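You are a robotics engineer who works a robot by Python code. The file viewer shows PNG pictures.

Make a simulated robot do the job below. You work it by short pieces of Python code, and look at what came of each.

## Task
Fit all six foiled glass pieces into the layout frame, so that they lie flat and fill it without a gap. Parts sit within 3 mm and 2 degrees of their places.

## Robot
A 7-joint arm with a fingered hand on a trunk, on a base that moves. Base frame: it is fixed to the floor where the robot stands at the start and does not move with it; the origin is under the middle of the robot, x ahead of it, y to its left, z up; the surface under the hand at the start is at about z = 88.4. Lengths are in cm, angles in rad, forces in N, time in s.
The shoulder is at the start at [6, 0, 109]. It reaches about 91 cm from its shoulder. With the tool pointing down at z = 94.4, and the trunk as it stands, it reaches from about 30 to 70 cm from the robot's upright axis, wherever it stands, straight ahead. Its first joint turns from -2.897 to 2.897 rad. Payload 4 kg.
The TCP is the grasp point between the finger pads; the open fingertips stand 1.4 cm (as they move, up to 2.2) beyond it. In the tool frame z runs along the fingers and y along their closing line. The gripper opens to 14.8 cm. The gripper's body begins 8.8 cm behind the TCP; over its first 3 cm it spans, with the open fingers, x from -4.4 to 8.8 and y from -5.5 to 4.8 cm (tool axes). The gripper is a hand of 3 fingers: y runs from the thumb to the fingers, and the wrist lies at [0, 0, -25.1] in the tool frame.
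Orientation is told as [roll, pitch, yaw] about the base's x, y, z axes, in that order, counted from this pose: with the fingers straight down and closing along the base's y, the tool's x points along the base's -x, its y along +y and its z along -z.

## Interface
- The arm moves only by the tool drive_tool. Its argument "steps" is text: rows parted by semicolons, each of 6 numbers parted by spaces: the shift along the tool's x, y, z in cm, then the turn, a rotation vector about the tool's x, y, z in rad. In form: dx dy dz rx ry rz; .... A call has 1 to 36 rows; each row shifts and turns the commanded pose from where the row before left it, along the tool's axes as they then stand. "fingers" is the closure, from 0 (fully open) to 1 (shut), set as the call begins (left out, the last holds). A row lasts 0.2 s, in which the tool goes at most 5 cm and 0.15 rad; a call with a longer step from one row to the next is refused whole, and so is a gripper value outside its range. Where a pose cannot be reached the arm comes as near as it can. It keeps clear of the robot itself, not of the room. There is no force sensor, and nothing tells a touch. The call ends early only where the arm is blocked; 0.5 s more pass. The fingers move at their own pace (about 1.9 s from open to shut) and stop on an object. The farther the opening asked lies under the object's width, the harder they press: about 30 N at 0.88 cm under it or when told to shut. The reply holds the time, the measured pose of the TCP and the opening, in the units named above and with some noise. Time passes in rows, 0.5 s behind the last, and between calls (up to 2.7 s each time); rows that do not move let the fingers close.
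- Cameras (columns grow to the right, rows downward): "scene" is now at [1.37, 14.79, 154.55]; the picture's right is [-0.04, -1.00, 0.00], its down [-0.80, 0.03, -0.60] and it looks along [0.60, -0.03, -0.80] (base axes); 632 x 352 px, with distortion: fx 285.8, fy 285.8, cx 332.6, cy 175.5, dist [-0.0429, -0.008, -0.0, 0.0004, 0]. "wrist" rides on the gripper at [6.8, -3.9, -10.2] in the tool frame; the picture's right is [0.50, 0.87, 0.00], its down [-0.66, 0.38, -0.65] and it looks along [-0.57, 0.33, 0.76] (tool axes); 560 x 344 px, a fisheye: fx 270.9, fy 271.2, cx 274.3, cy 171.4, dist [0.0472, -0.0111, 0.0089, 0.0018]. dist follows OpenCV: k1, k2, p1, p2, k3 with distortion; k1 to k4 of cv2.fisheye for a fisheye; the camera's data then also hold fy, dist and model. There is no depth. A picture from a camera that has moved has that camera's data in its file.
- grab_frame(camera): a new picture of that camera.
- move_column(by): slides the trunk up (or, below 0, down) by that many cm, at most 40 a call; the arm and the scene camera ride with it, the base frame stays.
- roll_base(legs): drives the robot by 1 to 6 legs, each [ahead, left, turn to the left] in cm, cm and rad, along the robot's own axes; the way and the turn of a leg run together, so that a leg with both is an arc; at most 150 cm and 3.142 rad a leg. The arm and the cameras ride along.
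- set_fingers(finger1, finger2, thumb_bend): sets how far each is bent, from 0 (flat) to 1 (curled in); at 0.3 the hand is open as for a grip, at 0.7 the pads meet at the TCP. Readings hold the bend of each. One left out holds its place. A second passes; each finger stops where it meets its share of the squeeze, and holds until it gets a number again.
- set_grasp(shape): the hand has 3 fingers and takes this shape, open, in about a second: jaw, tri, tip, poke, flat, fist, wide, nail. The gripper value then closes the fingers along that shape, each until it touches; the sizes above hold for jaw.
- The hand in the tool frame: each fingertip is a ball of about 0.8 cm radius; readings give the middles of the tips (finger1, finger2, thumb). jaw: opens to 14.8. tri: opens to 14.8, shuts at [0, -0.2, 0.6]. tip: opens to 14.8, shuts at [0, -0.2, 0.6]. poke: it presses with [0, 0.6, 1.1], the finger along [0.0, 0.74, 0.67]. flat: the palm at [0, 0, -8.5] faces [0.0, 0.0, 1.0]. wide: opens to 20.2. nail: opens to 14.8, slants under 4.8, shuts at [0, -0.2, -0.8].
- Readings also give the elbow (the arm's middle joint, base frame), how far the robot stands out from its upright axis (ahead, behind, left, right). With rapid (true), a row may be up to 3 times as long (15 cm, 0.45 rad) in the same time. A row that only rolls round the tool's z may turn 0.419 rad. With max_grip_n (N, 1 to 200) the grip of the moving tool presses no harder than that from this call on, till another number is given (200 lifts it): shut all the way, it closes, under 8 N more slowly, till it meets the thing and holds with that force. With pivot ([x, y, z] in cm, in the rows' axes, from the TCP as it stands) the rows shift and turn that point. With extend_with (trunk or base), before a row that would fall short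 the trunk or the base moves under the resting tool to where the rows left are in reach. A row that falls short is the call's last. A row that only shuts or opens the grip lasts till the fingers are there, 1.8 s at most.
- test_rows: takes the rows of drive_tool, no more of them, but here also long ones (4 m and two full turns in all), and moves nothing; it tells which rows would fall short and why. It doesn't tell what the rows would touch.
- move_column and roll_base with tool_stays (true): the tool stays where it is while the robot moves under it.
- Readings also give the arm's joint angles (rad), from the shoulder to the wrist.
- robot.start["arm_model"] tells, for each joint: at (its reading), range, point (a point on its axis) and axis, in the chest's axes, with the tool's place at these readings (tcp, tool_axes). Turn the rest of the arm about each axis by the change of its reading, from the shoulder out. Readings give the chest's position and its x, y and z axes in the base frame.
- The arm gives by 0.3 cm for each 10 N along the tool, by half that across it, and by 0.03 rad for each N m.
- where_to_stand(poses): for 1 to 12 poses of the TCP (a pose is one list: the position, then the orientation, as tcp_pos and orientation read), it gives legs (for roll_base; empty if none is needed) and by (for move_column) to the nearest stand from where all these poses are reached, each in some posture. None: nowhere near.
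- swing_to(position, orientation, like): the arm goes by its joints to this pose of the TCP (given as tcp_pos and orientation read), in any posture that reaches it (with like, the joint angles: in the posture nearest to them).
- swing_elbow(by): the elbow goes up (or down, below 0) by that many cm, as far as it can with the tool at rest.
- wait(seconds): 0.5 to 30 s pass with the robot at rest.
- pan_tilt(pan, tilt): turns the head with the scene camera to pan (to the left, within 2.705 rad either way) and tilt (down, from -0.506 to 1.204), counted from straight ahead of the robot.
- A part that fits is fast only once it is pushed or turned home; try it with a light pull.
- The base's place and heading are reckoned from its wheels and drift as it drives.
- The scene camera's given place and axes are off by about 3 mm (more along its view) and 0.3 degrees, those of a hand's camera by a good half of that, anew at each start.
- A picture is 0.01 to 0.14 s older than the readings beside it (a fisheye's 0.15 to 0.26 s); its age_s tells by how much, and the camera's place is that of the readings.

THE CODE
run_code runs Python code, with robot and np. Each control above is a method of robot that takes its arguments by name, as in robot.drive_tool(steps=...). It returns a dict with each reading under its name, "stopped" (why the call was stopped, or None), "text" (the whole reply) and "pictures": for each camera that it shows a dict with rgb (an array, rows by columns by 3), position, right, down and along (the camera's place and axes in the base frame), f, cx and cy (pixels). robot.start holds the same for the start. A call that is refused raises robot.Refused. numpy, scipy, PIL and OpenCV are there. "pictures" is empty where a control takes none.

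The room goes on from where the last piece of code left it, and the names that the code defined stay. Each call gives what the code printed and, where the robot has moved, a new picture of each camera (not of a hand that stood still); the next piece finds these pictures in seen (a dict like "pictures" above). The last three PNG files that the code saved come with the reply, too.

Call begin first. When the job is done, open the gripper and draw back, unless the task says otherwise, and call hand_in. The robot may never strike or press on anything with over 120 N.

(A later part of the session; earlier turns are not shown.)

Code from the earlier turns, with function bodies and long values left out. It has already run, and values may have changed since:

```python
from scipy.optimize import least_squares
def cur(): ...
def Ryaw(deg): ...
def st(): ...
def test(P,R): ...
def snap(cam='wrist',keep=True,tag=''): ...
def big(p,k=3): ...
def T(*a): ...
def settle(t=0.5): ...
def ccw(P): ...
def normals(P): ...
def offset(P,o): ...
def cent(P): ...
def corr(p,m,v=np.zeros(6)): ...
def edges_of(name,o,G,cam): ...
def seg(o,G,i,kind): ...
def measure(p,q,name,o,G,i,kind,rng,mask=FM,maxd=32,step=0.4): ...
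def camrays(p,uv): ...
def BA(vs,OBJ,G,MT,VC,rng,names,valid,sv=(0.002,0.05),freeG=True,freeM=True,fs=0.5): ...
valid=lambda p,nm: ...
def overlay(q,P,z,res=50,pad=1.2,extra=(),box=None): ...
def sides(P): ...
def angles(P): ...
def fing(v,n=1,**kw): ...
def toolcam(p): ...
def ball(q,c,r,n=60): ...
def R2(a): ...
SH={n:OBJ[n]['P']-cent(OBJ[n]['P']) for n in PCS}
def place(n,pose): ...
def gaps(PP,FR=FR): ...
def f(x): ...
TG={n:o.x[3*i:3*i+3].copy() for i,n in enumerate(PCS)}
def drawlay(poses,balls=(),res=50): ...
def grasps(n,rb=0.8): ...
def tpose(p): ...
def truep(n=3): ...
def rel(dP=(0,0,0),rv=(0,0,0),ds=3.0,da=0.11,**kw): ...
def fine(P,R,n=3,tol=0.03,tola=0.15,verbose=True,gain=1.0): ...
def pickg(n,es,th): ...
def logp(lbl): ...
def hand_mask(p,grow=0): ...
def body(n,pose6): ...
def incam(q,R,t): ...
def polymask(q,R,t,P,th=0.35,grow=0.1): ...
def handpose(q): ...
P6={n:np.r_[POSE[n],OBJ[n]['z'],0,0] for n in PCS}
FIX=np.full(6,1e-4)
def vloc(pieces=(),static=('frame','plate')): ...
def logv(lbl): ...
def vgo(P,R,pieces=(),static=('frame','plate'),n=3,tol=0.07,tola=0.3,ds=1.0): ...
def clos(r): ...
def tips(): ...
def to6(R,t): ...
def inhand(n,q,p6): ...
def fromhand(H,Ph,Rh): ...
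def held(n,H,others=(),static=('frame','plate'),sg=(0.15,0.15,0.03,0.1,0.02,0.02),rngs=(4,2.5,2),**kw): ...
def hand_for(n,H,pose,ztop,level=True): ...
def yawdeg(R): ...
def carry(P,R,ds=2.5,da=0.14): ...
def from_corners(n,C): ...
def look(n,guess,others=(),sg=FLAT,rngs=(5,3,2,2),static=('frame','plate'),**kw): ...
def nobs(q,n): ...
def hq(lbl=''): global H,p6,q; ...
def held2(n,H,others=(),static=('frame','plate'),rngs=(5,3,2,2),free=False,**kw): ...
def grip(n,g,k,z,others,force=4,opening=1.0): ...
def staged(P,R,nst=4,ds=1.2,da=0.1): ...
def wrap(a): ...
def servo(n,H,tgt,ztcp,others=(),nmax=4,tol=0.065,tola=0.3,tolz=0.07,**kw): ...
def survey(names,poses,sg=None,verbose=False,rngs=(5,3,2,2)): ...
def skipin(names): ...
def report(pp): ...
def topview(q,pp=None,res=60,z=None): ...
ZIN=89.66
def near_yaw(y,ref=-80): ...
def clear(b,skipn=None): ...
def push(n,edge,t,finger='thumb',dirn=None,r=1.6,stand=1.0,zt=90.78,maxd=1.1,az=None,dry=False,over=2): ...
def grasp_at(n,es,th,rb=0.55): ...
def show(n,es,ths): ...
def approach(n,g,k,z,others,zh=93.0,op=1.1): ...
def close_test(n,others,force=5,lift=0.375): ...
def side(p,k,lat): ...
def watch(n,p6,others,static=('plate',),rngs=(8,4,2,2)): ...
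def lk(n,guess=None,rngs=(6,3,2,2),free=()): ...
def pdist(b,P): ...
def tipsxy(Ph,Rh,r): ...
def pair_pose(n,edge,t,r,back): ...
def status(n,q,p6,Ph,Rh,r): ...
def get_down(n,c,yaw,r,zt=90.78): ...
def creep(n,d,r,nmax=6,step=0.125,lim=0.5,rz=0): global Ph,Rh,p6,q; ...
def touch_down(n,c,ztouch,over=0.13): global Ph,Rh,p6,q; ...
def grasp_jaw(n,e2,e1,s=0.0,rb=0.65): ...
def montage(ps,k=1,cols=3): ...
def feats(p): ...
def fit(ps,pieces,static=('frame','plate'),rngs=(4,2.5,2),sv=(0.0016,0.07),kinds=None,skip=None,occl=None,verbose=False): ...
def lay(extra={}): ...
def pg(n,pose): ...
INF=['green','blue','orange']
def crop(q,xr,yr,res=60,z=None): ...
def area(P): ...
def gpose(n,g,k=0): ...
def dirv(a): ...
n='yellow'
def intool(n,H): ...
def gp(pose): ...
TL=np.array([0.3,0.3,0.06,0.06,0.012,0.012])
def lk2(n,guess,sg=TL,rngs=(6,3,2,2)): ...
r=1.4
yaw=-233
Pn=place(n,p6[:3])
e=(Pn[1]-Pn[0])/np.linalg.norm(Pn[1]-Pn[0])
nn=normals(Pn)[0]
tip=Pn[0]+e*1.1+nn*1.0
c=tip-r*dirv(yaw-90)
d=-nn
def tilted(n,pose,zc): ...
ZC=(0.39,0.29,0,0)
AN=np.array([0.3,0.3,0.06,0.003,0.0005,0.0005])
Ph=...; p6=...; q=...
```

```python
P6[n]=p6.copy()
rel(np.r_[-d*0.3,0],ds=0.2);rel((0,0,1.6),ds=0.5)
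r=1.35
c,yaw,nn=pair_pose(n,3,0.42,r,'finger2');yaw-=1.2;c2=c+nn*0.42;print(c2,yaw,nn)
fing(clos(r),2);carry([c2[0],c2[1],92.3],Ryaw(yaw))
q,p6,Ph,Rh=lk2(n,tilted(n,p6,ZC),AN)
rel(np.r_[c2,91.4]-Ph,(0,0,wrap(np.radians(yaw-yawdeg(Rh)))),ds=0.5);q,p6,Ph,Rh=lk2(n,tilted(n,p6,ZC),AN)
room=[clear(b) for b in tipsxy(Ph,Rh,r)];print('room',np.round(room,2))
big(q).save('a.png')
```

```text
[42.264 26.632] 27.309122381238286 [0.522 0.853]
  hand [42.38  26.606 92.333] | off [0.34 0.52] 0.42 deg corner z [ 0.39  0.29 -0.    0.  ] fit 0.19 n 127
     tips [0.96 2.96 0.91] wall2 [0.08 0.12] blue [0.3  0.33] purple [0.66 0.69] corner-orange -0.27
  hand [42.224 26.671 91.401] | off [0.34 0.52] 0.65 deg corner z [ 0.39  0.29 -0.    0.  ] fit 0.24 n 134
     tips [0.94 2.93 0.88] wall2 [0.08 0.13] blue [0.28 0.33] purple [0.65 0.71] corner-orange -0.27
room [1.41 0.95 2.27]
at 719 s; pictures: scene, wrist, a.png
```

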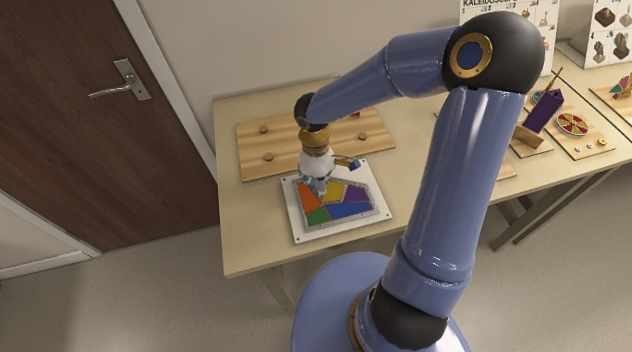

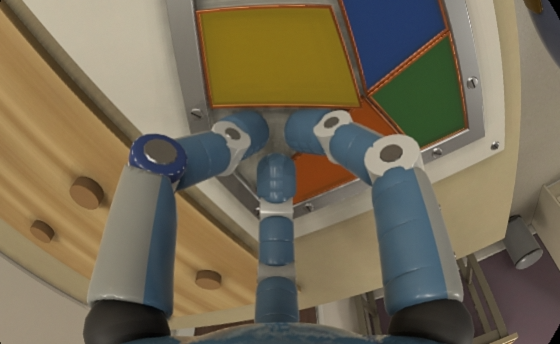

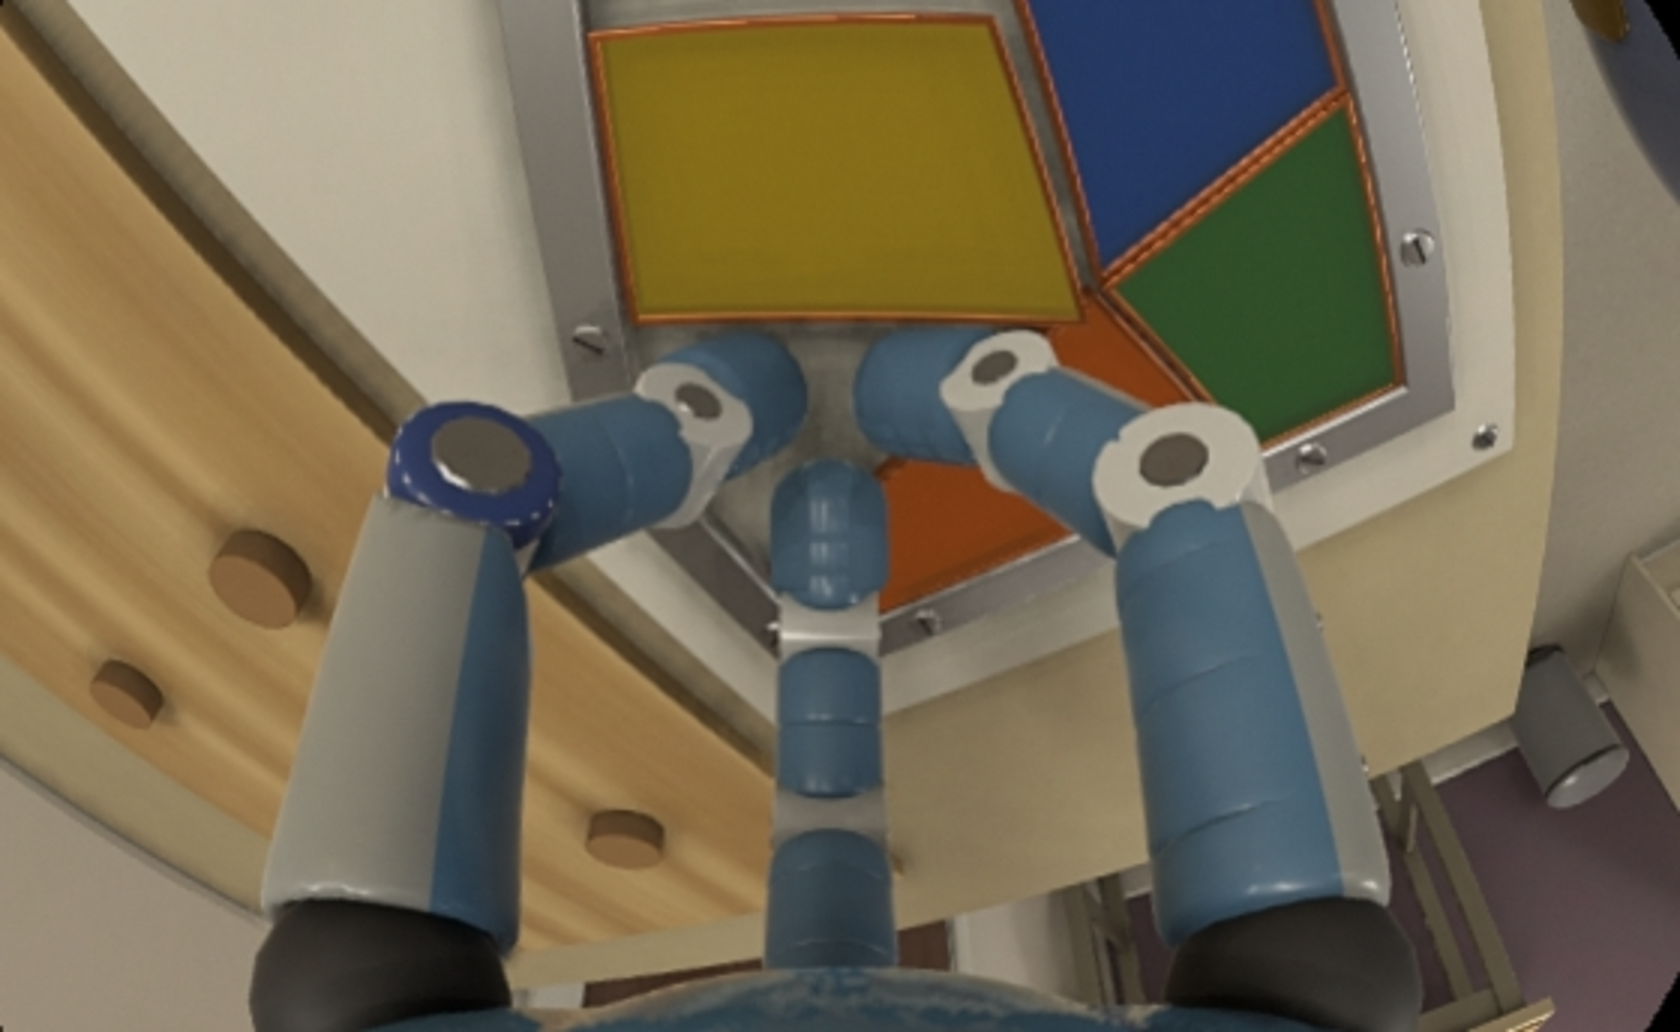

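```python
rel(np.r_[c2,90.78]-Ph,ds=0.25);q,p6,Ph,Rh=lk2(n,tilted(n,p6,ZC),AN)
d=dirv(238.2)
MID=np.array([0.3,0.3,0.06,0.15,0.03,0.03])
for i in range(6):
    rel(np.r_[d*0.125,0],ds=0.125);q,pf,Ph,Rh=lk2(n,tilted(n,p6,np.array(ZC)*0.5),MID);p6=pf
    if gp(p6[:3])[('purple','yellow')].mean()<0.33: break
big(q).save('a.png')
```

```text
hand [42.294 26.66  90.722] | off [0.33 0.51] 0.73 deg corner z [ 0.39  0.29 -0.    0.  ] fit 0.25 n 105
     tips [0.99 2.98 0.92] wall2 [0.07 0.13] blue [0.28 0.33] purple [0.63 0.69] corner-orange -0.26
  hand [42.239 26.48  90.798] | off [0.32 0.52] 0.50 deg corner z [0.37 0.3  0.11 0.11] fit 0.20 n 110
     tips [0.79 2.79 0.74] wall2 [0.1  0.14] blue [0.28 0.31] purple [0.65 0.69] corner-orange -0.28
  hand [42.111 26.416 90.782] | off [0.27 0.47] 0.27 deg corner z [0.36 0.29 0.12 0.13] fit 0.18 n 108
     tips [0.73 2.74 0.69] wall2 [0.13 0.15] blue [0.25 0.27] purple [0.59 0.61] corner-orange -0.25
  hand [42.095 26.317 90.756] | off [0.22 0.39] 0.05 deg corner z [0.34 0.29 0.13 0.12] fit 0.17 n 108
     tips [0.74 2.74 0.7 ] wall2 [0.14 0.14] blue [0.23 0.23] purple [0.5  0.49] corner-orange -0.19
  hand [41.976 26.261 90.836] | off [0.22 0.27] 1.02 deg corner z [0.11 0.11 0.07 0.07] fit 0.21 n 114
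     tips [0.75 2.73 0.67] wall2 [0.03 0.11] blue [0.19 0.27] purple [0.36 0.45] corner-orange -0.06
  hand [41.921 26.08  90.816] | off [0.15 0.16] 0.35 deg corner z [0.13 0.15 0.08 0.04] fit 0.18 n 113
     tips [0.68 2.68 0.63] wall2 [0.06 0.08] blue [0.18 0.21] purple [0.26 0.28] corner-orange 0.02
at 725 s; pictures: scene, wrist, a.png
```

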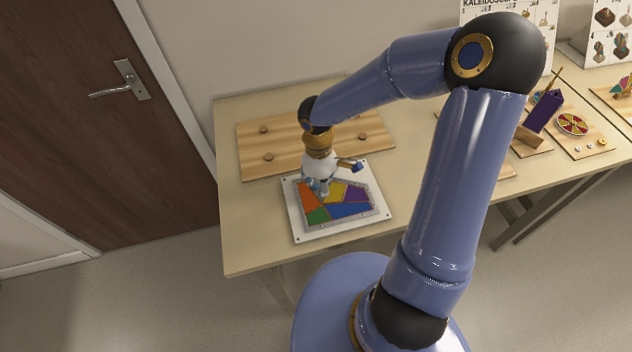

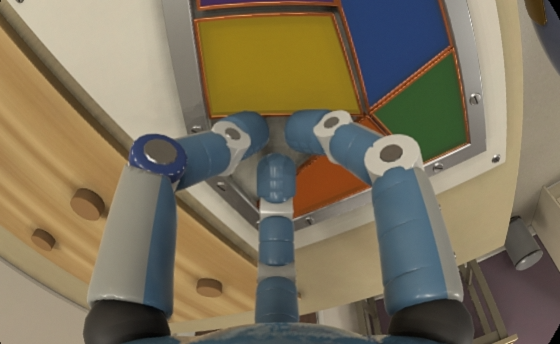

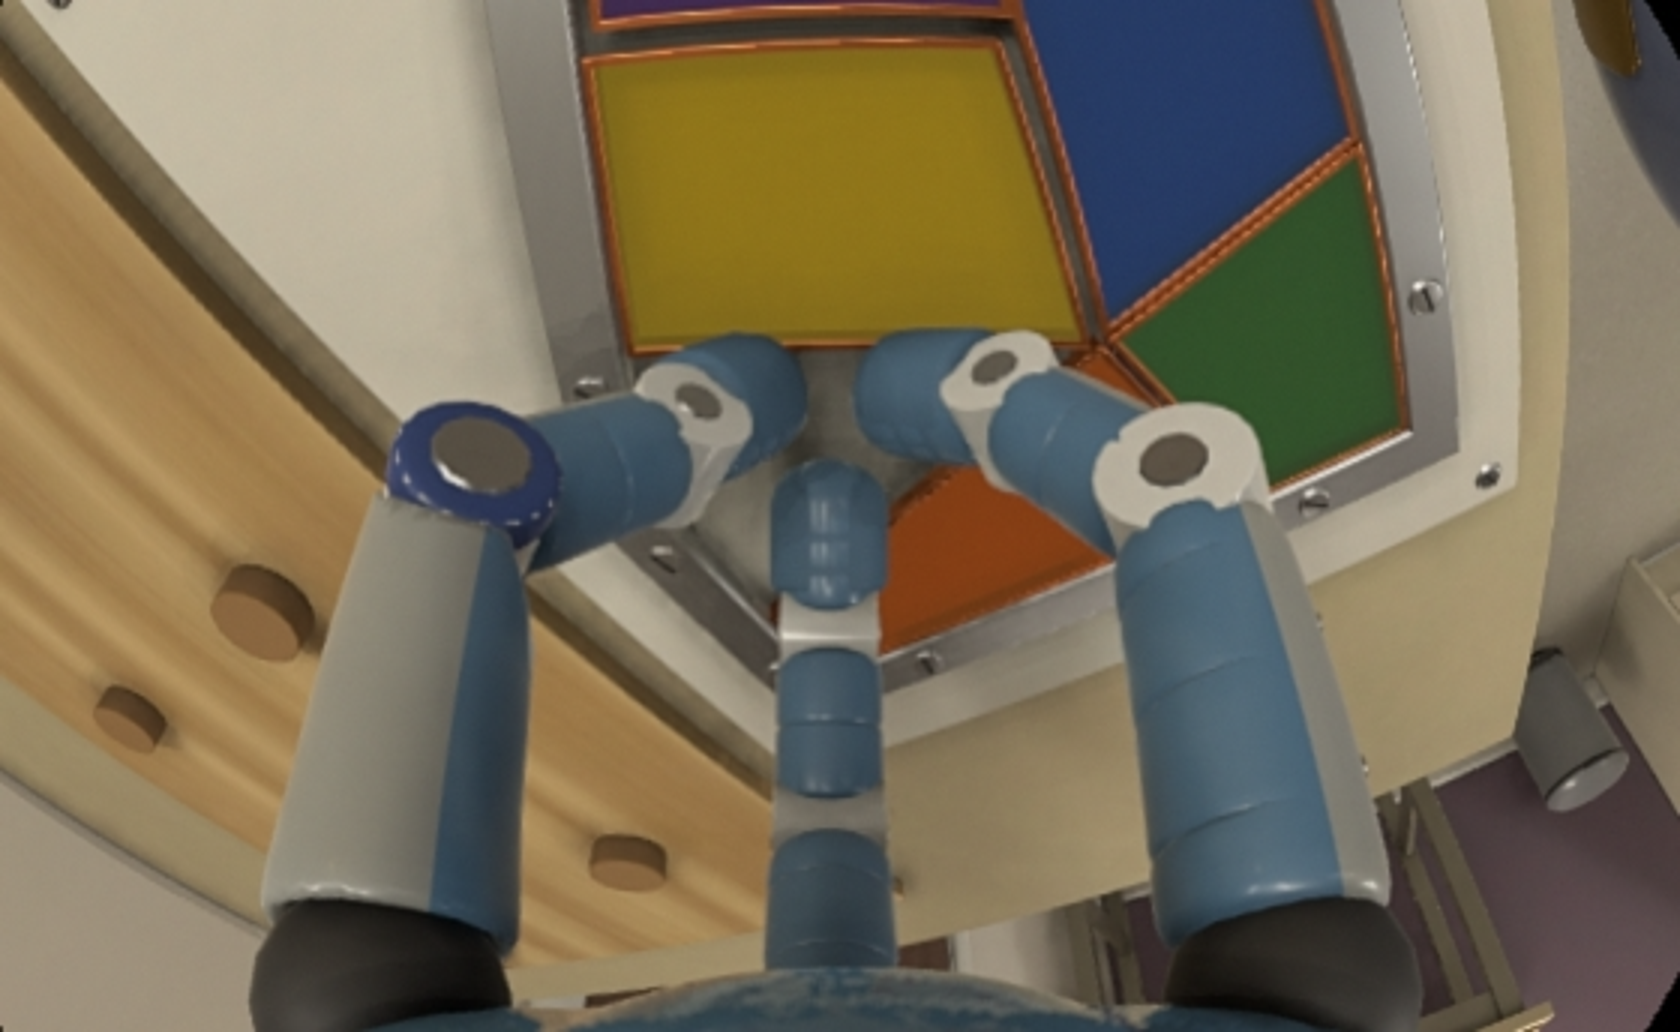

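```python
flat=lambda p: np.r_[p[:3],ZIN,0,0]
q,p6,Ph,Rh=lk2(n,flat(p6),AN)
for i in range(4):
    gg=gp(p6[:3])[('purple','yellow')].mean()
    if gg<-0.02: break
    rel(np.r_[d*min(0.125,max(gg+0.06,0.08)),0],ds=0.125);q,p6,Ph,Rh=lk2(n,flat(p6),AN)
big(q).save('a.png')
```

```text
hand [41.918 26.08  90.809] | off [0.16 0.19] 0.46 deg corner z [0. 0. 0. 0.] fit 0.22 n 111
     tips [0.65 2.65 0.6 ] wall2 [0.06 0.1 ] blue [0.18 0.21] purple [0.28 0.31] corner-orange -0.0
  hand [41.799 26.005 90.785] | off [0.07 0.09] -0.02 deg corner z [0. 0. 0. 0.] fit 0.19 n 111
     tips [0.65 2.66 0.61] wall2 [0.11 0.1 ] blue [0.14 0.13] purple [0.17 0.16] corner-orange 0.06
  hand [41.78  25.923 90.772] | off [0.03 0.01] -0.37 deg corner z [0. 0. 0. 0.] fit 0.21 n 89
     tips [0.65 2.66 0.62] wall2 [0.11 0.08] blue [0.14 0.1 ] purple [0.1  0.05] corner-orange 0.11
  hand [41.759 25.829 90.749] | off [-0.02 -0.05] -0.95 deg corner z [0. 0. 0. 0.] fit 0.17 n 86
     tips [0.63 2.66 0.63] wall2 [0.15 0.06] blue [0.14 0.04] purple [ 0.04 -0.07] corner-orange 0.15
  hand [41.734 25.751 90.829] | off [-0.04 -0.1 ] -0.71 deg corner z [0. 0. 0. 0.] fit 0.18 n 83
     tips [0.6  2.62 0.59] wall2 [0.13 0.07] blue [0.11 0.03] purple [-0.01 -0.1 ] corner-orange 0.19
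at 729 s; pictures: scene, wrist, a.png
```

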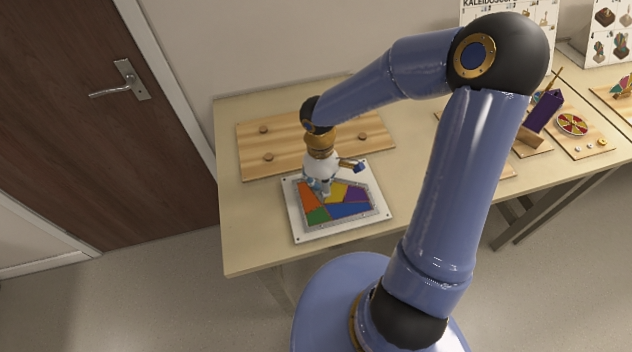

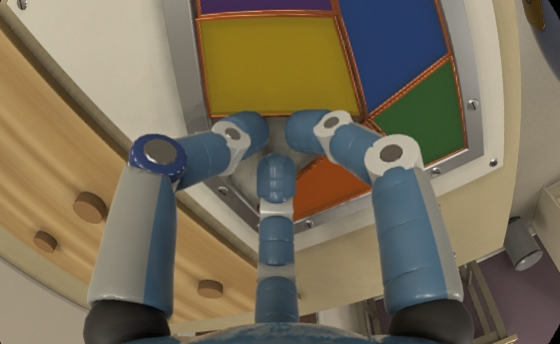

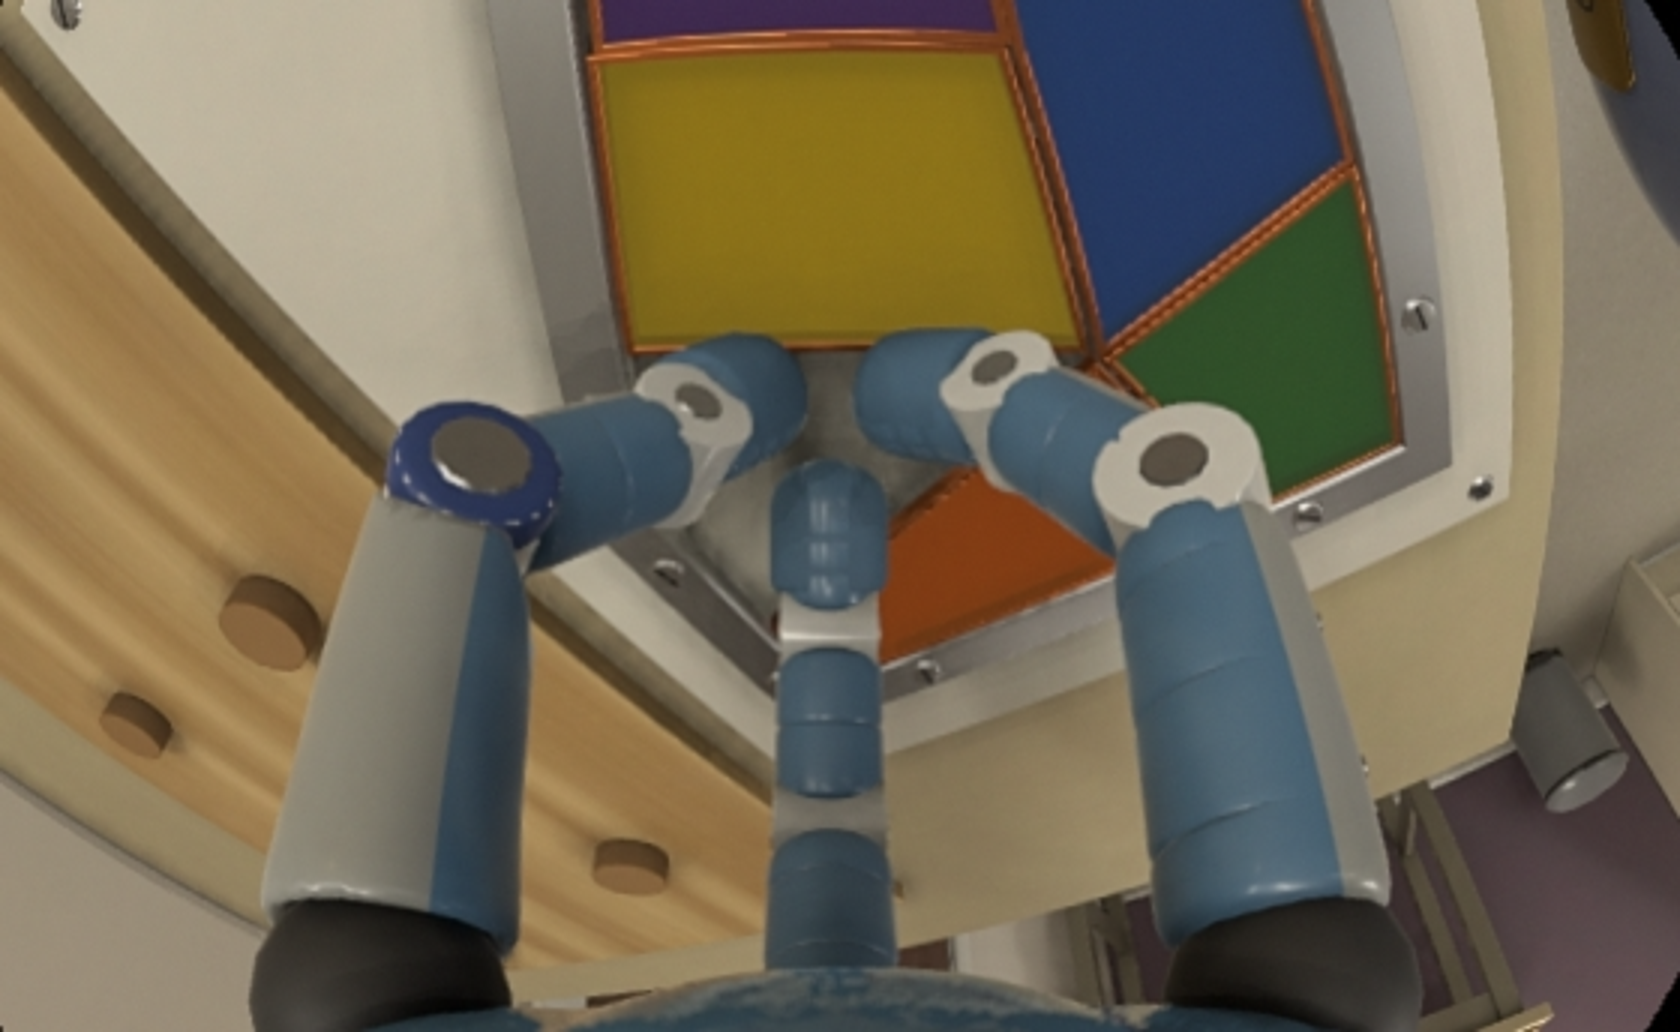

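```python
rel((0,0,0),(0,0,np.radians(2.5)));q,p6,Ph,Rh=lk2(n,flat(p6),AN)
P6[n]=flat(p6)
rel(np.r_[-d*0.3,0],ds=0.2);rel((0,0,3.5),ds=0.8)
if n not in INF: INF.append(n)
fing(clos(6.5),2)
qs,pp=survey(INF,[(41,25,96,30),(40,23,96,-60),(40,25,96,-150)])
for i,qq in enumerate(qs): topview(qq,pp,res=45).save('abc'[i]+'.png')
```

```text
hand [41.73  25.77  90.795] | off [-0.05 -0.1 ] -0.72 deg corner z [0. 0. 0. 0.] fit 0.18 n 85
     tips [0.57 2.64 0.67] wall2 [0.14 0.07] blue [0.1  0.03] purple [-0.02 -0.11] corner-orange 0.2
  green   off [-0.17  0.09] 0.20 deg z 89.67 tilt [-0.5 -0.3]
  blue    off [-0.09  0.1 ] -0.15 deg z 89.67 tilt [ 0.1 -0.4]
  orange  off [0.07 0.15] 0.28 deg z 89.67 tilt [-0.5  0.3]
  purple  off [-0.18  0.01] -0.44 deg z 89.68 tilt [ 0.  -0.7]
  yellow  off [-0.05 -0.12] -0.71 deg z 89.64 tilt [-0.   0.8]
      ('green', 'wall0') [-0.03 -0.  ]
      ('blue', 'wall0') [0.03 0.  ]
      ('blue', 'wall1') [0.22 0.22]
      ('purple', 'wall1') [0.17 0.13]
      ('purple', 'wall2') [0.3  0.26]
      ('yellow', 'wall2') [0.13 0.07]
      ('orange', 'wall3') [0.09 0.11]
      ('orange', 'wall4') [-0.05  0.02]
      ('green', 'wall4') [0.03 0.02]
      ('green', 'blue') [ 0.   -0.03]
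      ('blue', 'purple') [-0.05 -0.09]
      ('blue', 'yellow') [0.09 0.02]
      ('purple', 'yellow') [-0.04 -0.09]
      ('orange', 'green') [0.25 0.25]
fit 0.1
at 743 s; pictures: scene, wrist, a.png, b.png, c.png
```

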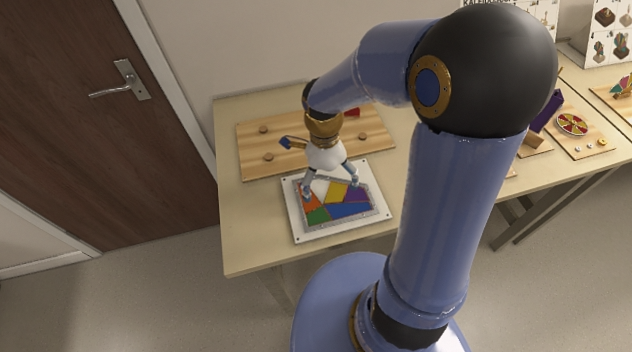

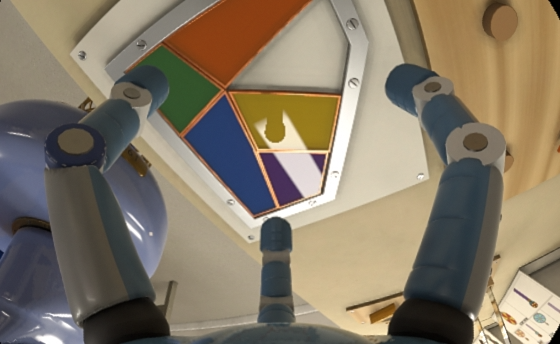

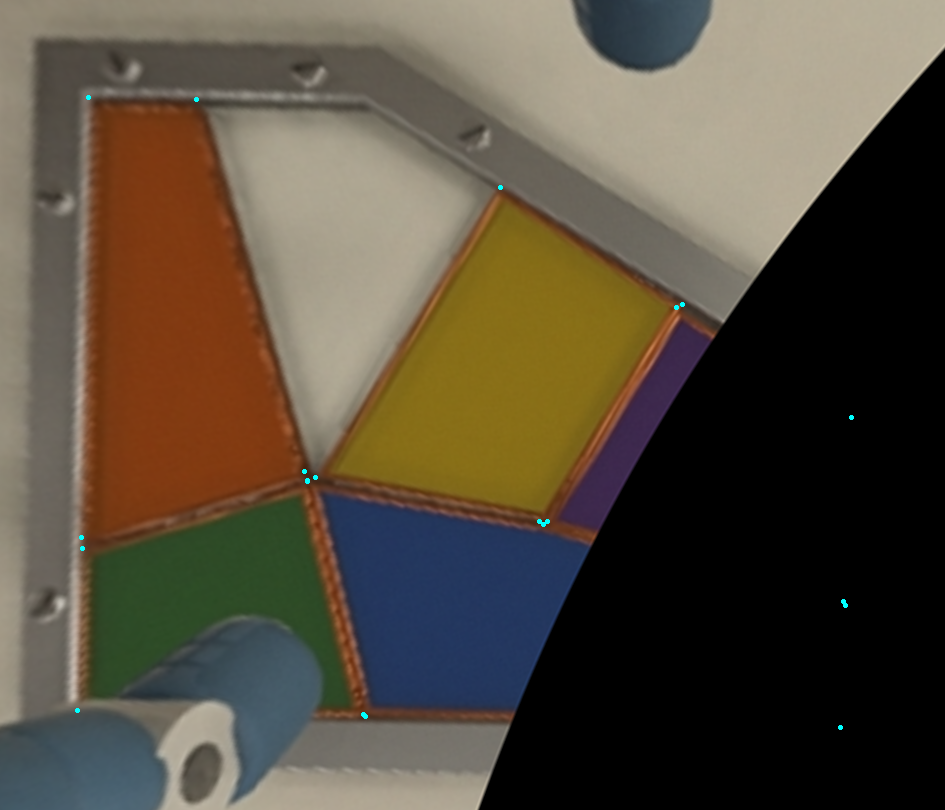

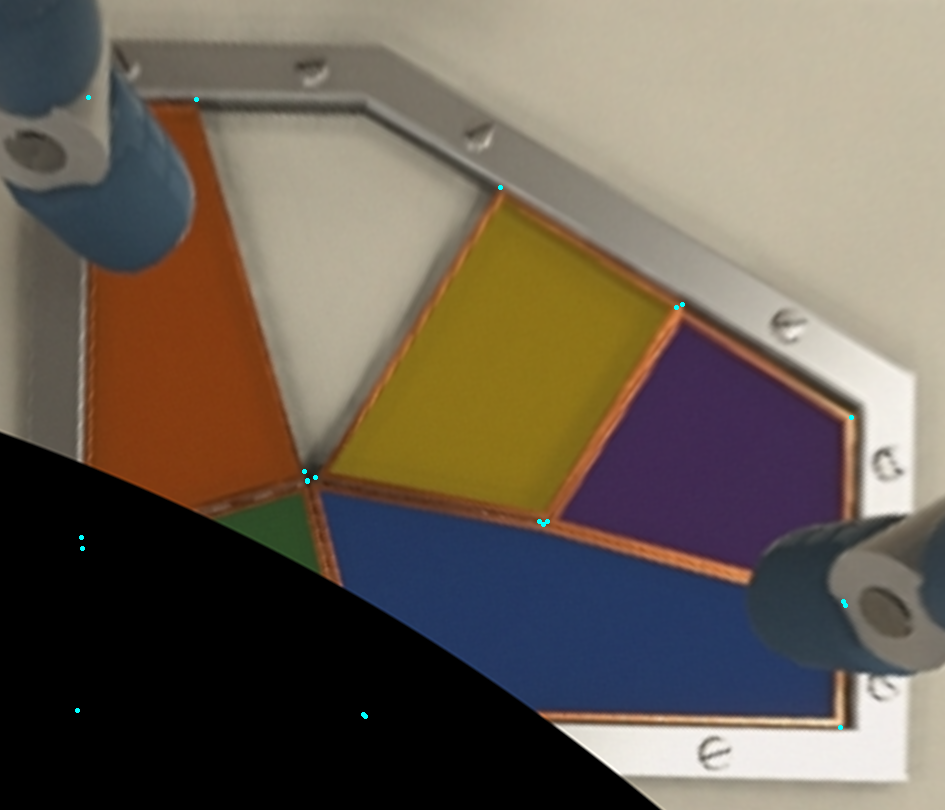

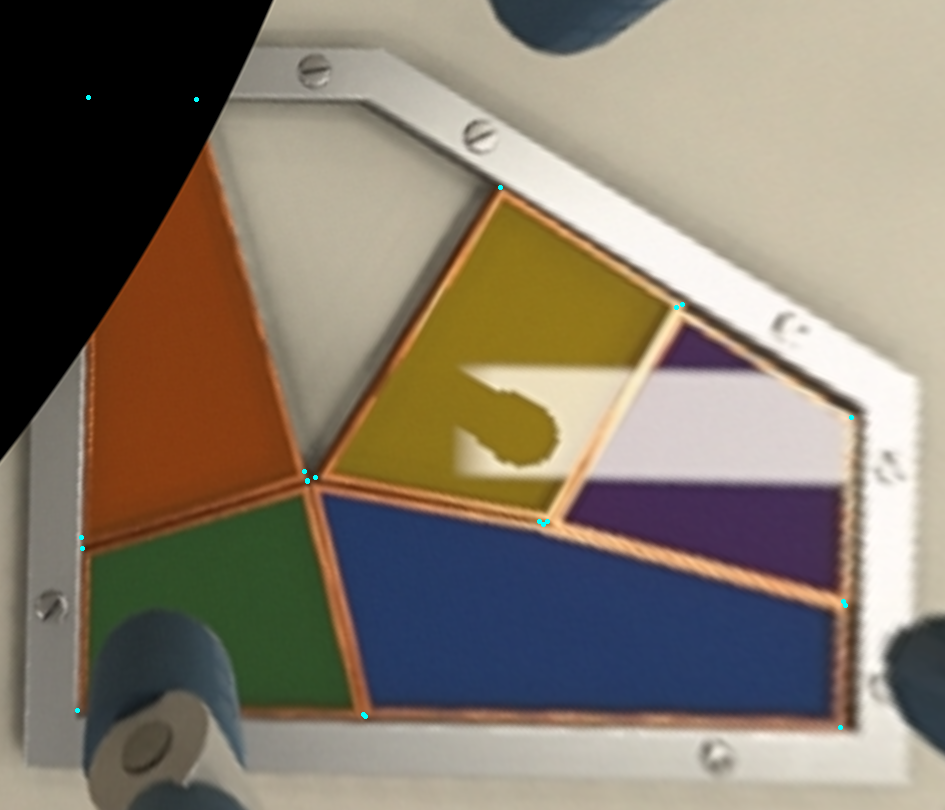

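```python
for m in ('green','blue','purple','yellow'): P6[m]=np.r_[pp[m][:3],ZIN,0,0]
P6['orange'][:2]=TG['orange'][:2]+[0.04,0.13]
n='red';g=grasp_at(n,(2,3,1),45,0.6);print({k:np.round(v,2).tolist() for k,v in g.items()})
c,yaw=gpose(n,g,1);print(c,yaw)
carry([c[0],c[1],95],Ryaw(yaw),ds=3);fing(clos(g['r']+1.1),2);settle()
q,p6=look(n,P6[n],[],static=('plate',));print(nobs(q,n),p6[:3]-P6[n][:3])
big(q).save('a.png');overlay(q,place(n,p6[:3]),p6[3]).save('b.png')
```

```text
{'th': 45, 'es': [2, 3, 1], 'c': [-0.05, -0.58], 'r': 3.09, 'dev': [18.99, 6.94, 6.99], 't': [4.35, 5.72, 0.73], 'rest': [4.4, 1.96, 2.86], 'bc': [0.45, 0.35, 0.2]}
[67.624  7.903] -105.0
  look red [67.67   8.475] yaw 0.08 z 90.33 tilt [0. 0.] | hand [67.704  7.938 95.062] -104.79 fit 0.24
{(0, 'in'): 10, (0, 'top'): 11, (1, 'in'): 10, (1, 'top'): 11, (2, 'in'): 29, (2, 'top'): 32, (3, 'in'): 25, (3, 'bot'): 28} [ 0.002 -0.01   0.001]
at 748 s; pictures: scene, wrist, a.png, b.png
```

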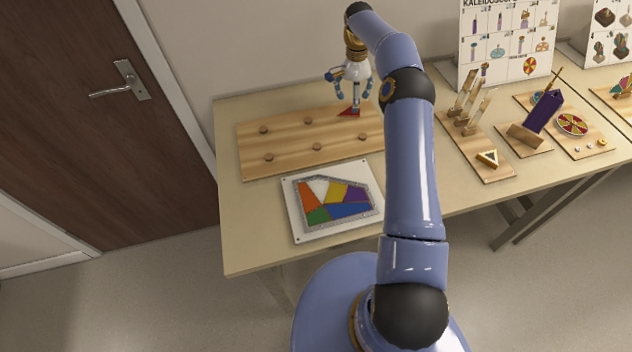

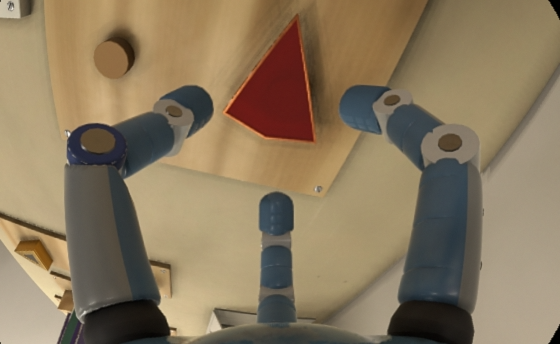

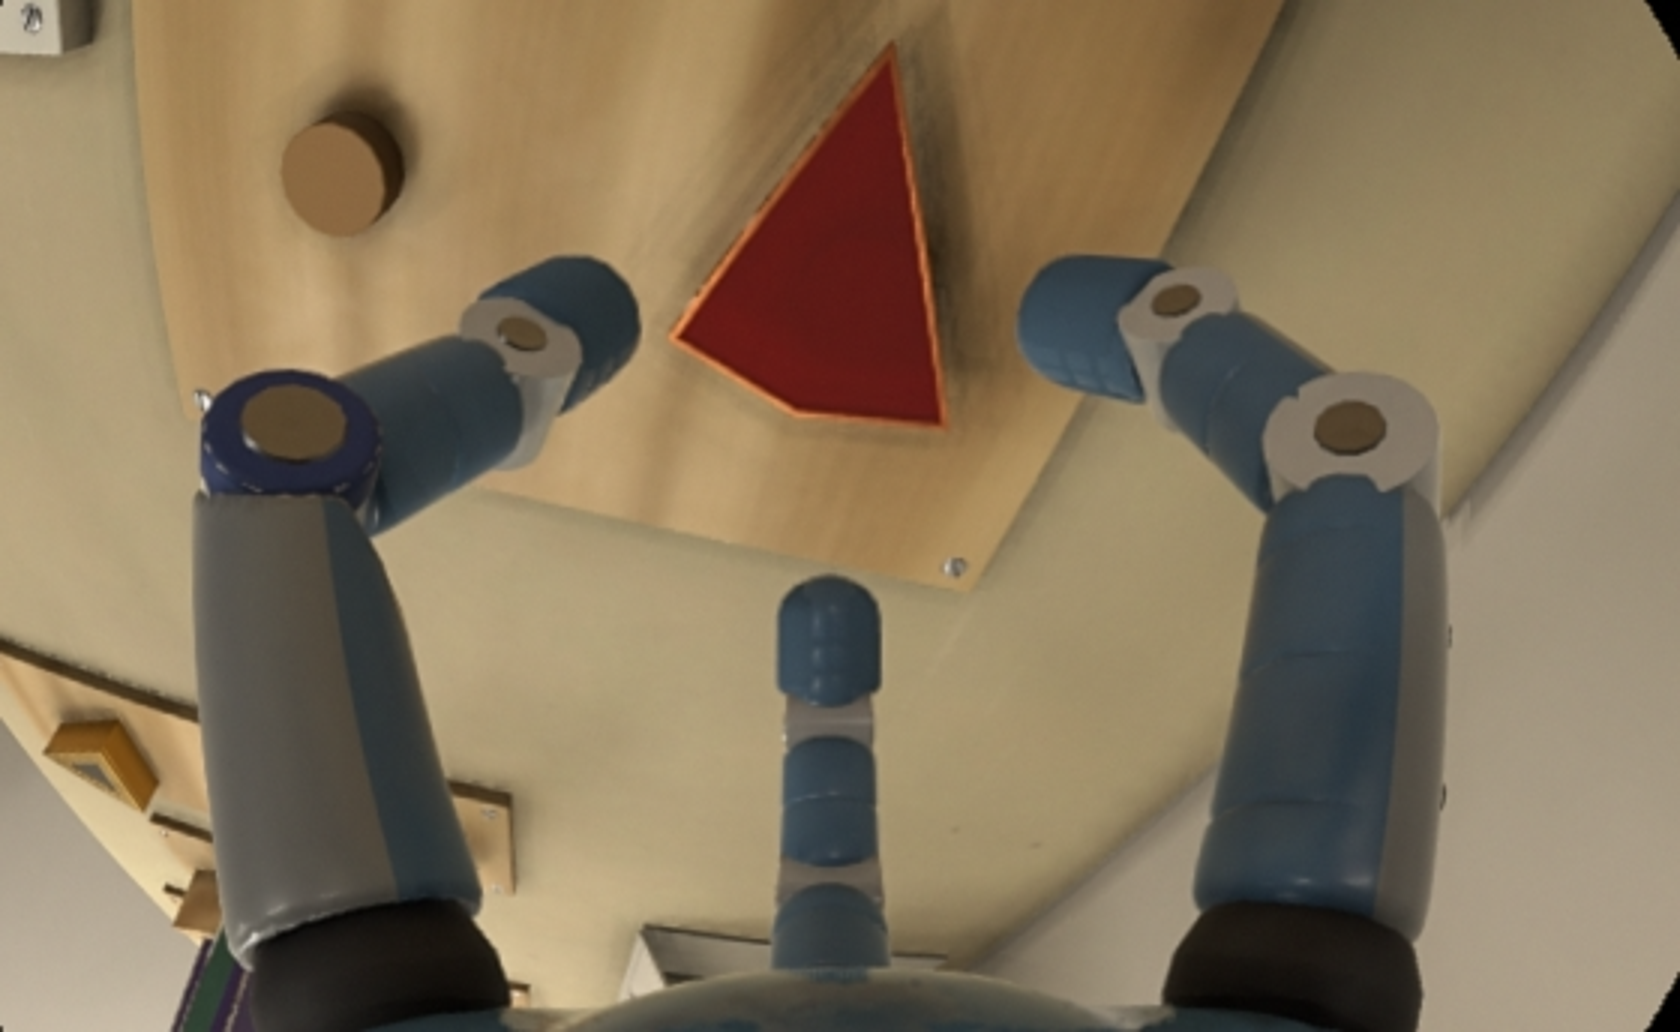

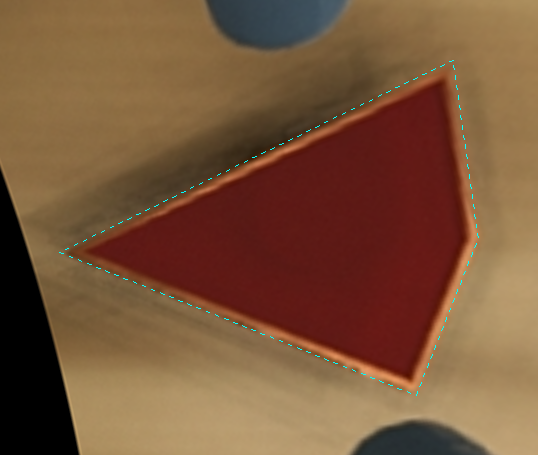

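```python
g=grasp_at(n,(2,3,1),43,0.6);c,yaw=gpose(n,g,1);z=90.62
Pt=handpose(q)[0];rel(np.r_[c,z+1.6]-Pt,ds=0.6);settle();Pt,Rt,q,m=vloc([n],('plate',));print(Pt,cur()[0]);rel(np.r_[c,z+0.15]-Pt,ds=0.4)
Pt,Rt,q=vgo([c[0],c[1],z],Ryaw(yaw),[n],('plate',),n=3);print(cur()[0]);tips()
q,p6=watch(n,P6[n],[])
assert np.abs(p6[:2]-P6[n][:2]).max()<0.3
fing(1.0,1,max_grip_n=4);settle();tips()
q,p6=watch(n,p6,[]);big(q).save('a.png')
if np.degrees(np.abs(p6[4:]).max())<2.5:
    rel((0,0,0.4),ds=0.15);settle();g0=p6.copy();g0[3]+=0.35
    q,p6=watch(n,g0,[]);settle(3);q,p6=watch(n,p6,[]);big(q).save('b.png')
```

```text
[67.569  7.86  92.198] [67.58  7.91 92.24]
  err [ 0.015  0.022 -0.142] [-0.026 -0.022 -2.28 ] fit 0.35
  err [-0.021 -0.023 -0.024] [-0.047 -0.074  0.08 ] fit 0.44
[67.61  7.86 90.64]
w 6.81 bend [0.52, 0.52, 0.51] r [4.171 4.108 4.17 ] z [0.54 0.6  0.6 ]
  t 752.3 red [67.741  8.448] yaw 0.0 z 90.31 tilt [-2.1  0.8] hand z 90.70 depth at tips [0.51 0.22 0.35] r [4.17 4.11 4.17] fit 0.23 n 136
w 4.36 bend [0.58, 0.58, 0.59] r [3.024 3.066 2.922] z [0.61 0.62 0.62]
  t 754.4 red [67.823  8.432] yaw 1.9 z 90.31 tilt [-2.   0.5] hand z 90.70 depth at tips [0.45 0.26 0.38] r [3.02 3.07 2.92] fit 0.13 n 92
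  t 755.9 red [67.764  8.407] yaw 1.9 z 90.56 tilt [-1.7  0.3] hand z 90.92 depth at tips [0.41 0.26 0.36] r [3.02 3.07 2.92] fit 0.15 n 93
  t 758.9 red [67.759  8.391] yaw 1.7 z 90.51 tilt [-1.4  0.4] hand z 90.91 depth at tips [0.45 0.32 0.39] r [3.02 3.02 2.92] fit 0.18 n 92
at 759 s; pictures: scene, wrist, a.png, b.png
```

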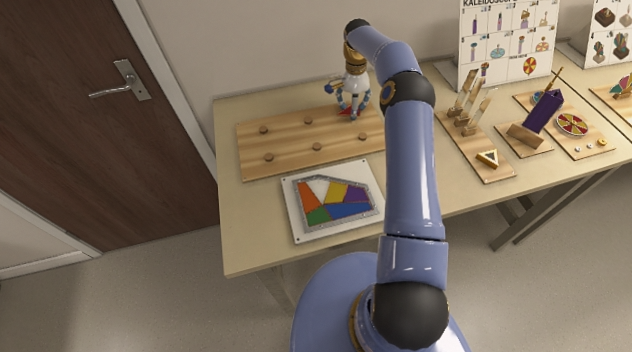

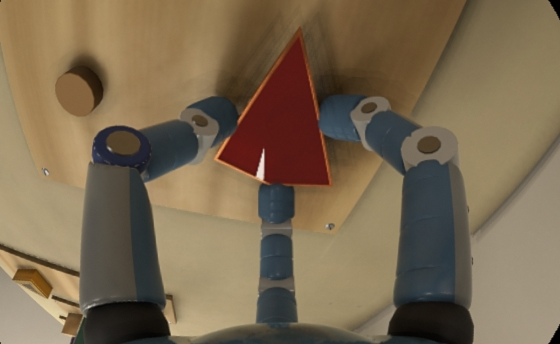

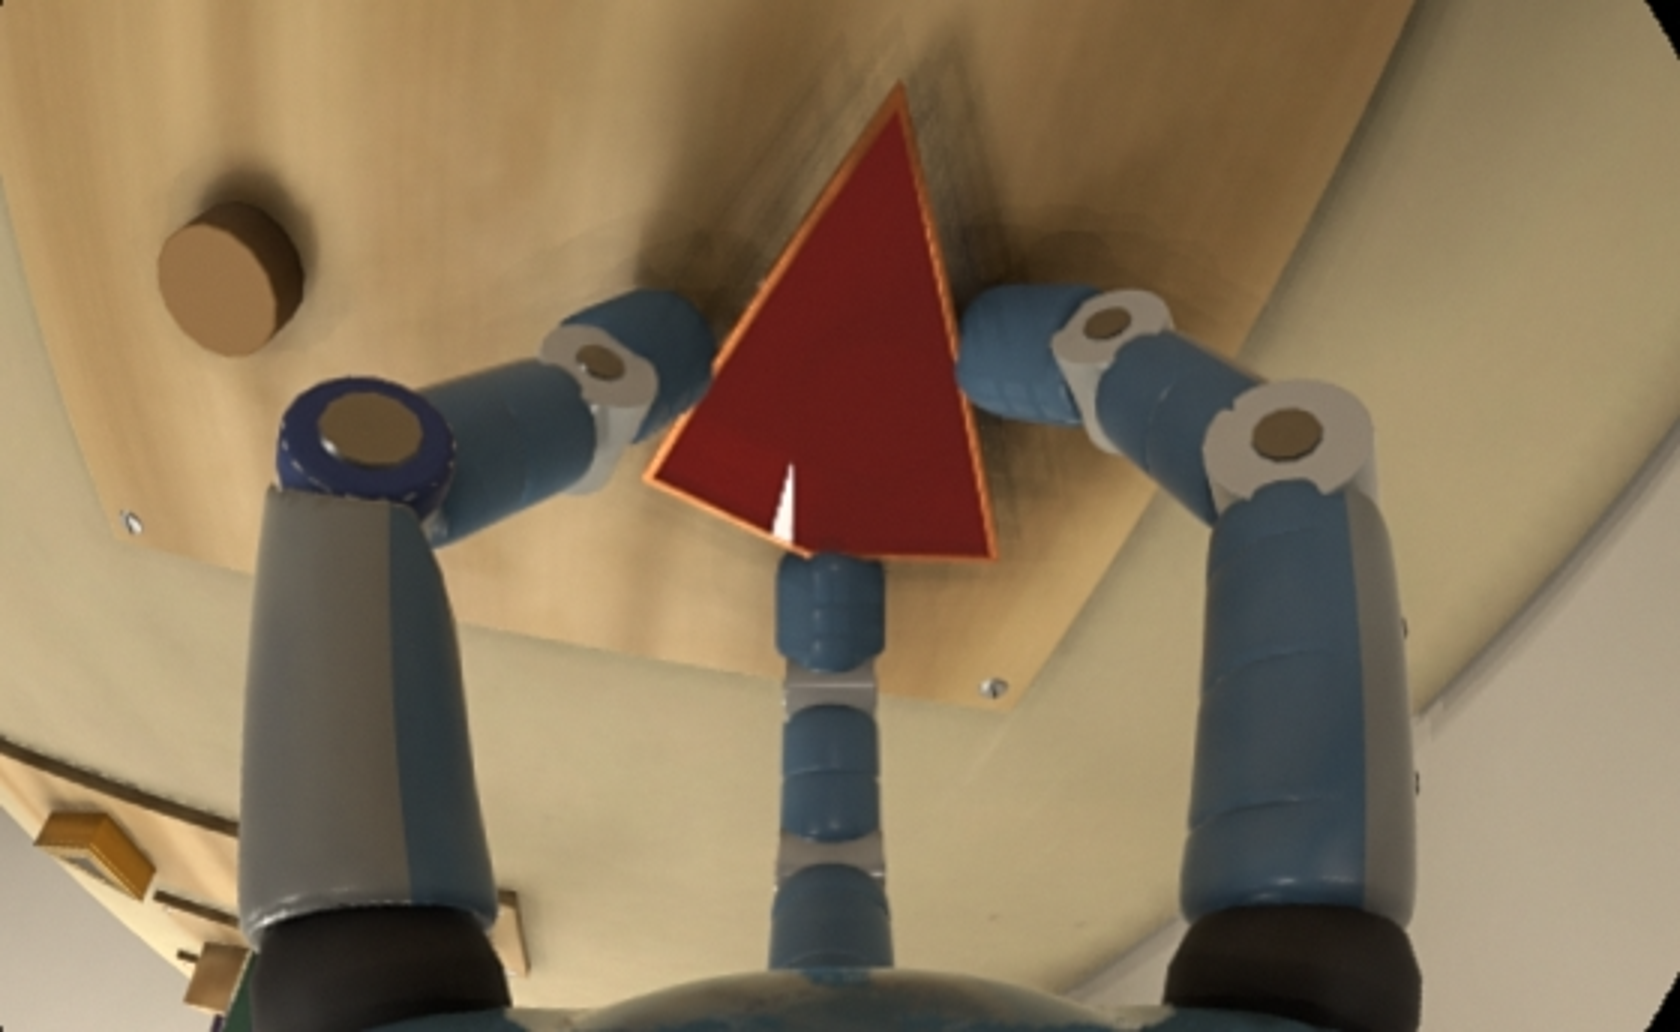

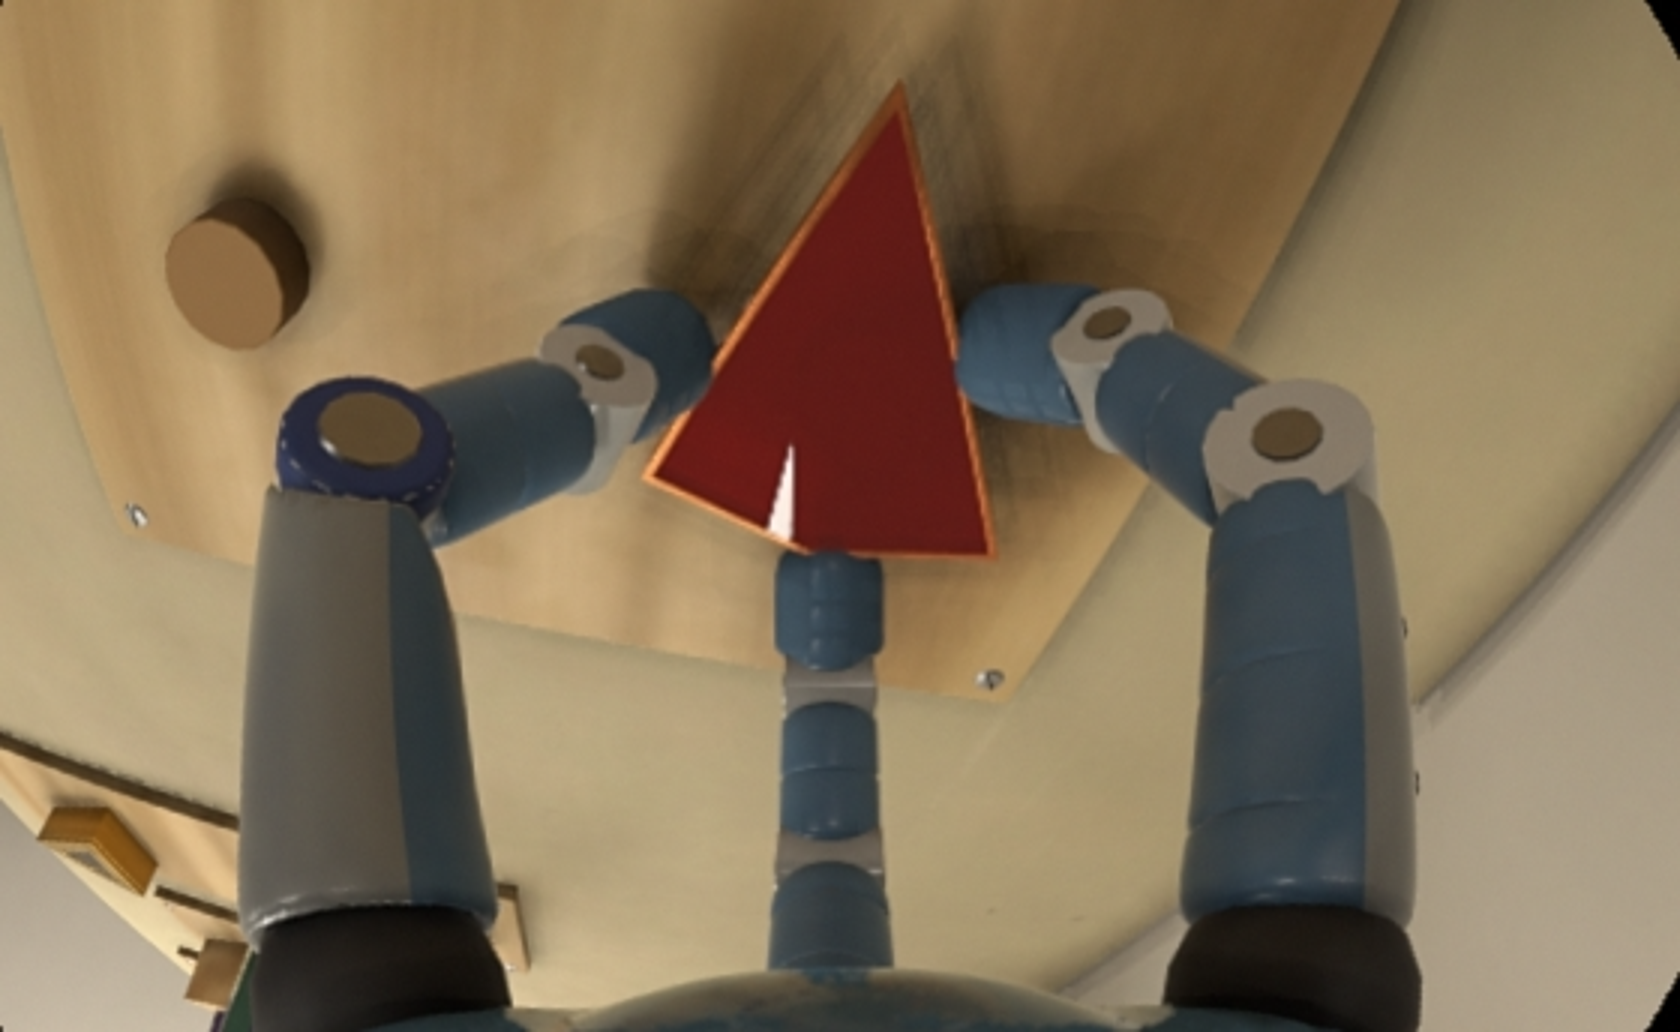

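```python
pa=p6.copy();pa[3]=handpose(q)[0][2]-0.33;pa[4:]=0;H=inhand(n,q,pa)
q,p6,H=held2(n,H,[],('plate',))
rel((0,0,91.7-cur()[0][2]),ds=0.4);settle()
Pg,Rg=hand_for(n,H,np.array([62.3,15.7,TG[n][2]]),91.4,level=False);print(Pg,yawdeg(Rg))
ok=staged(Pg,Rg,nst=4);print(ok);settle()
q,p6,H1=held2(n,H,[],('plate','frame'),skip=skipin(INF));big(q).save('a.png')
```

```text
t 758.9 red [67.745  8.407] yaw 1.84 z 90.58 | hand [67.637  7.841 90.906] [  -0.03   -0.07 -107.09] | moved in hand [ 0.012 -0.018] -0.09 fit 0.21/0.21 n 93 w 4.27
[62.832 15.478 91.729] -28.881637146817553
   stage 1 [66.49, 9.74, 91.8] w 4.32
   stage 2 [65.12, 11.86, 91.77] w 4.32
   stage 3 [64.02, 13.48, 91.74] w 4.32
   stage 4 [62.97, 15.53, 91.8] w 4.32
True
  t 765.6 red [62.294 15.75 ] yaw 80.35 z 91.39 | hand [62.872 15.552 91.72 ] [ -0.03  -0.01 -29.05] | moved in hand [ 0.028 -0.045] -0.47 fit 0.12/0.18 n 86 w 4.32
at 766 s; pictures: scene, wrist, a.png
```

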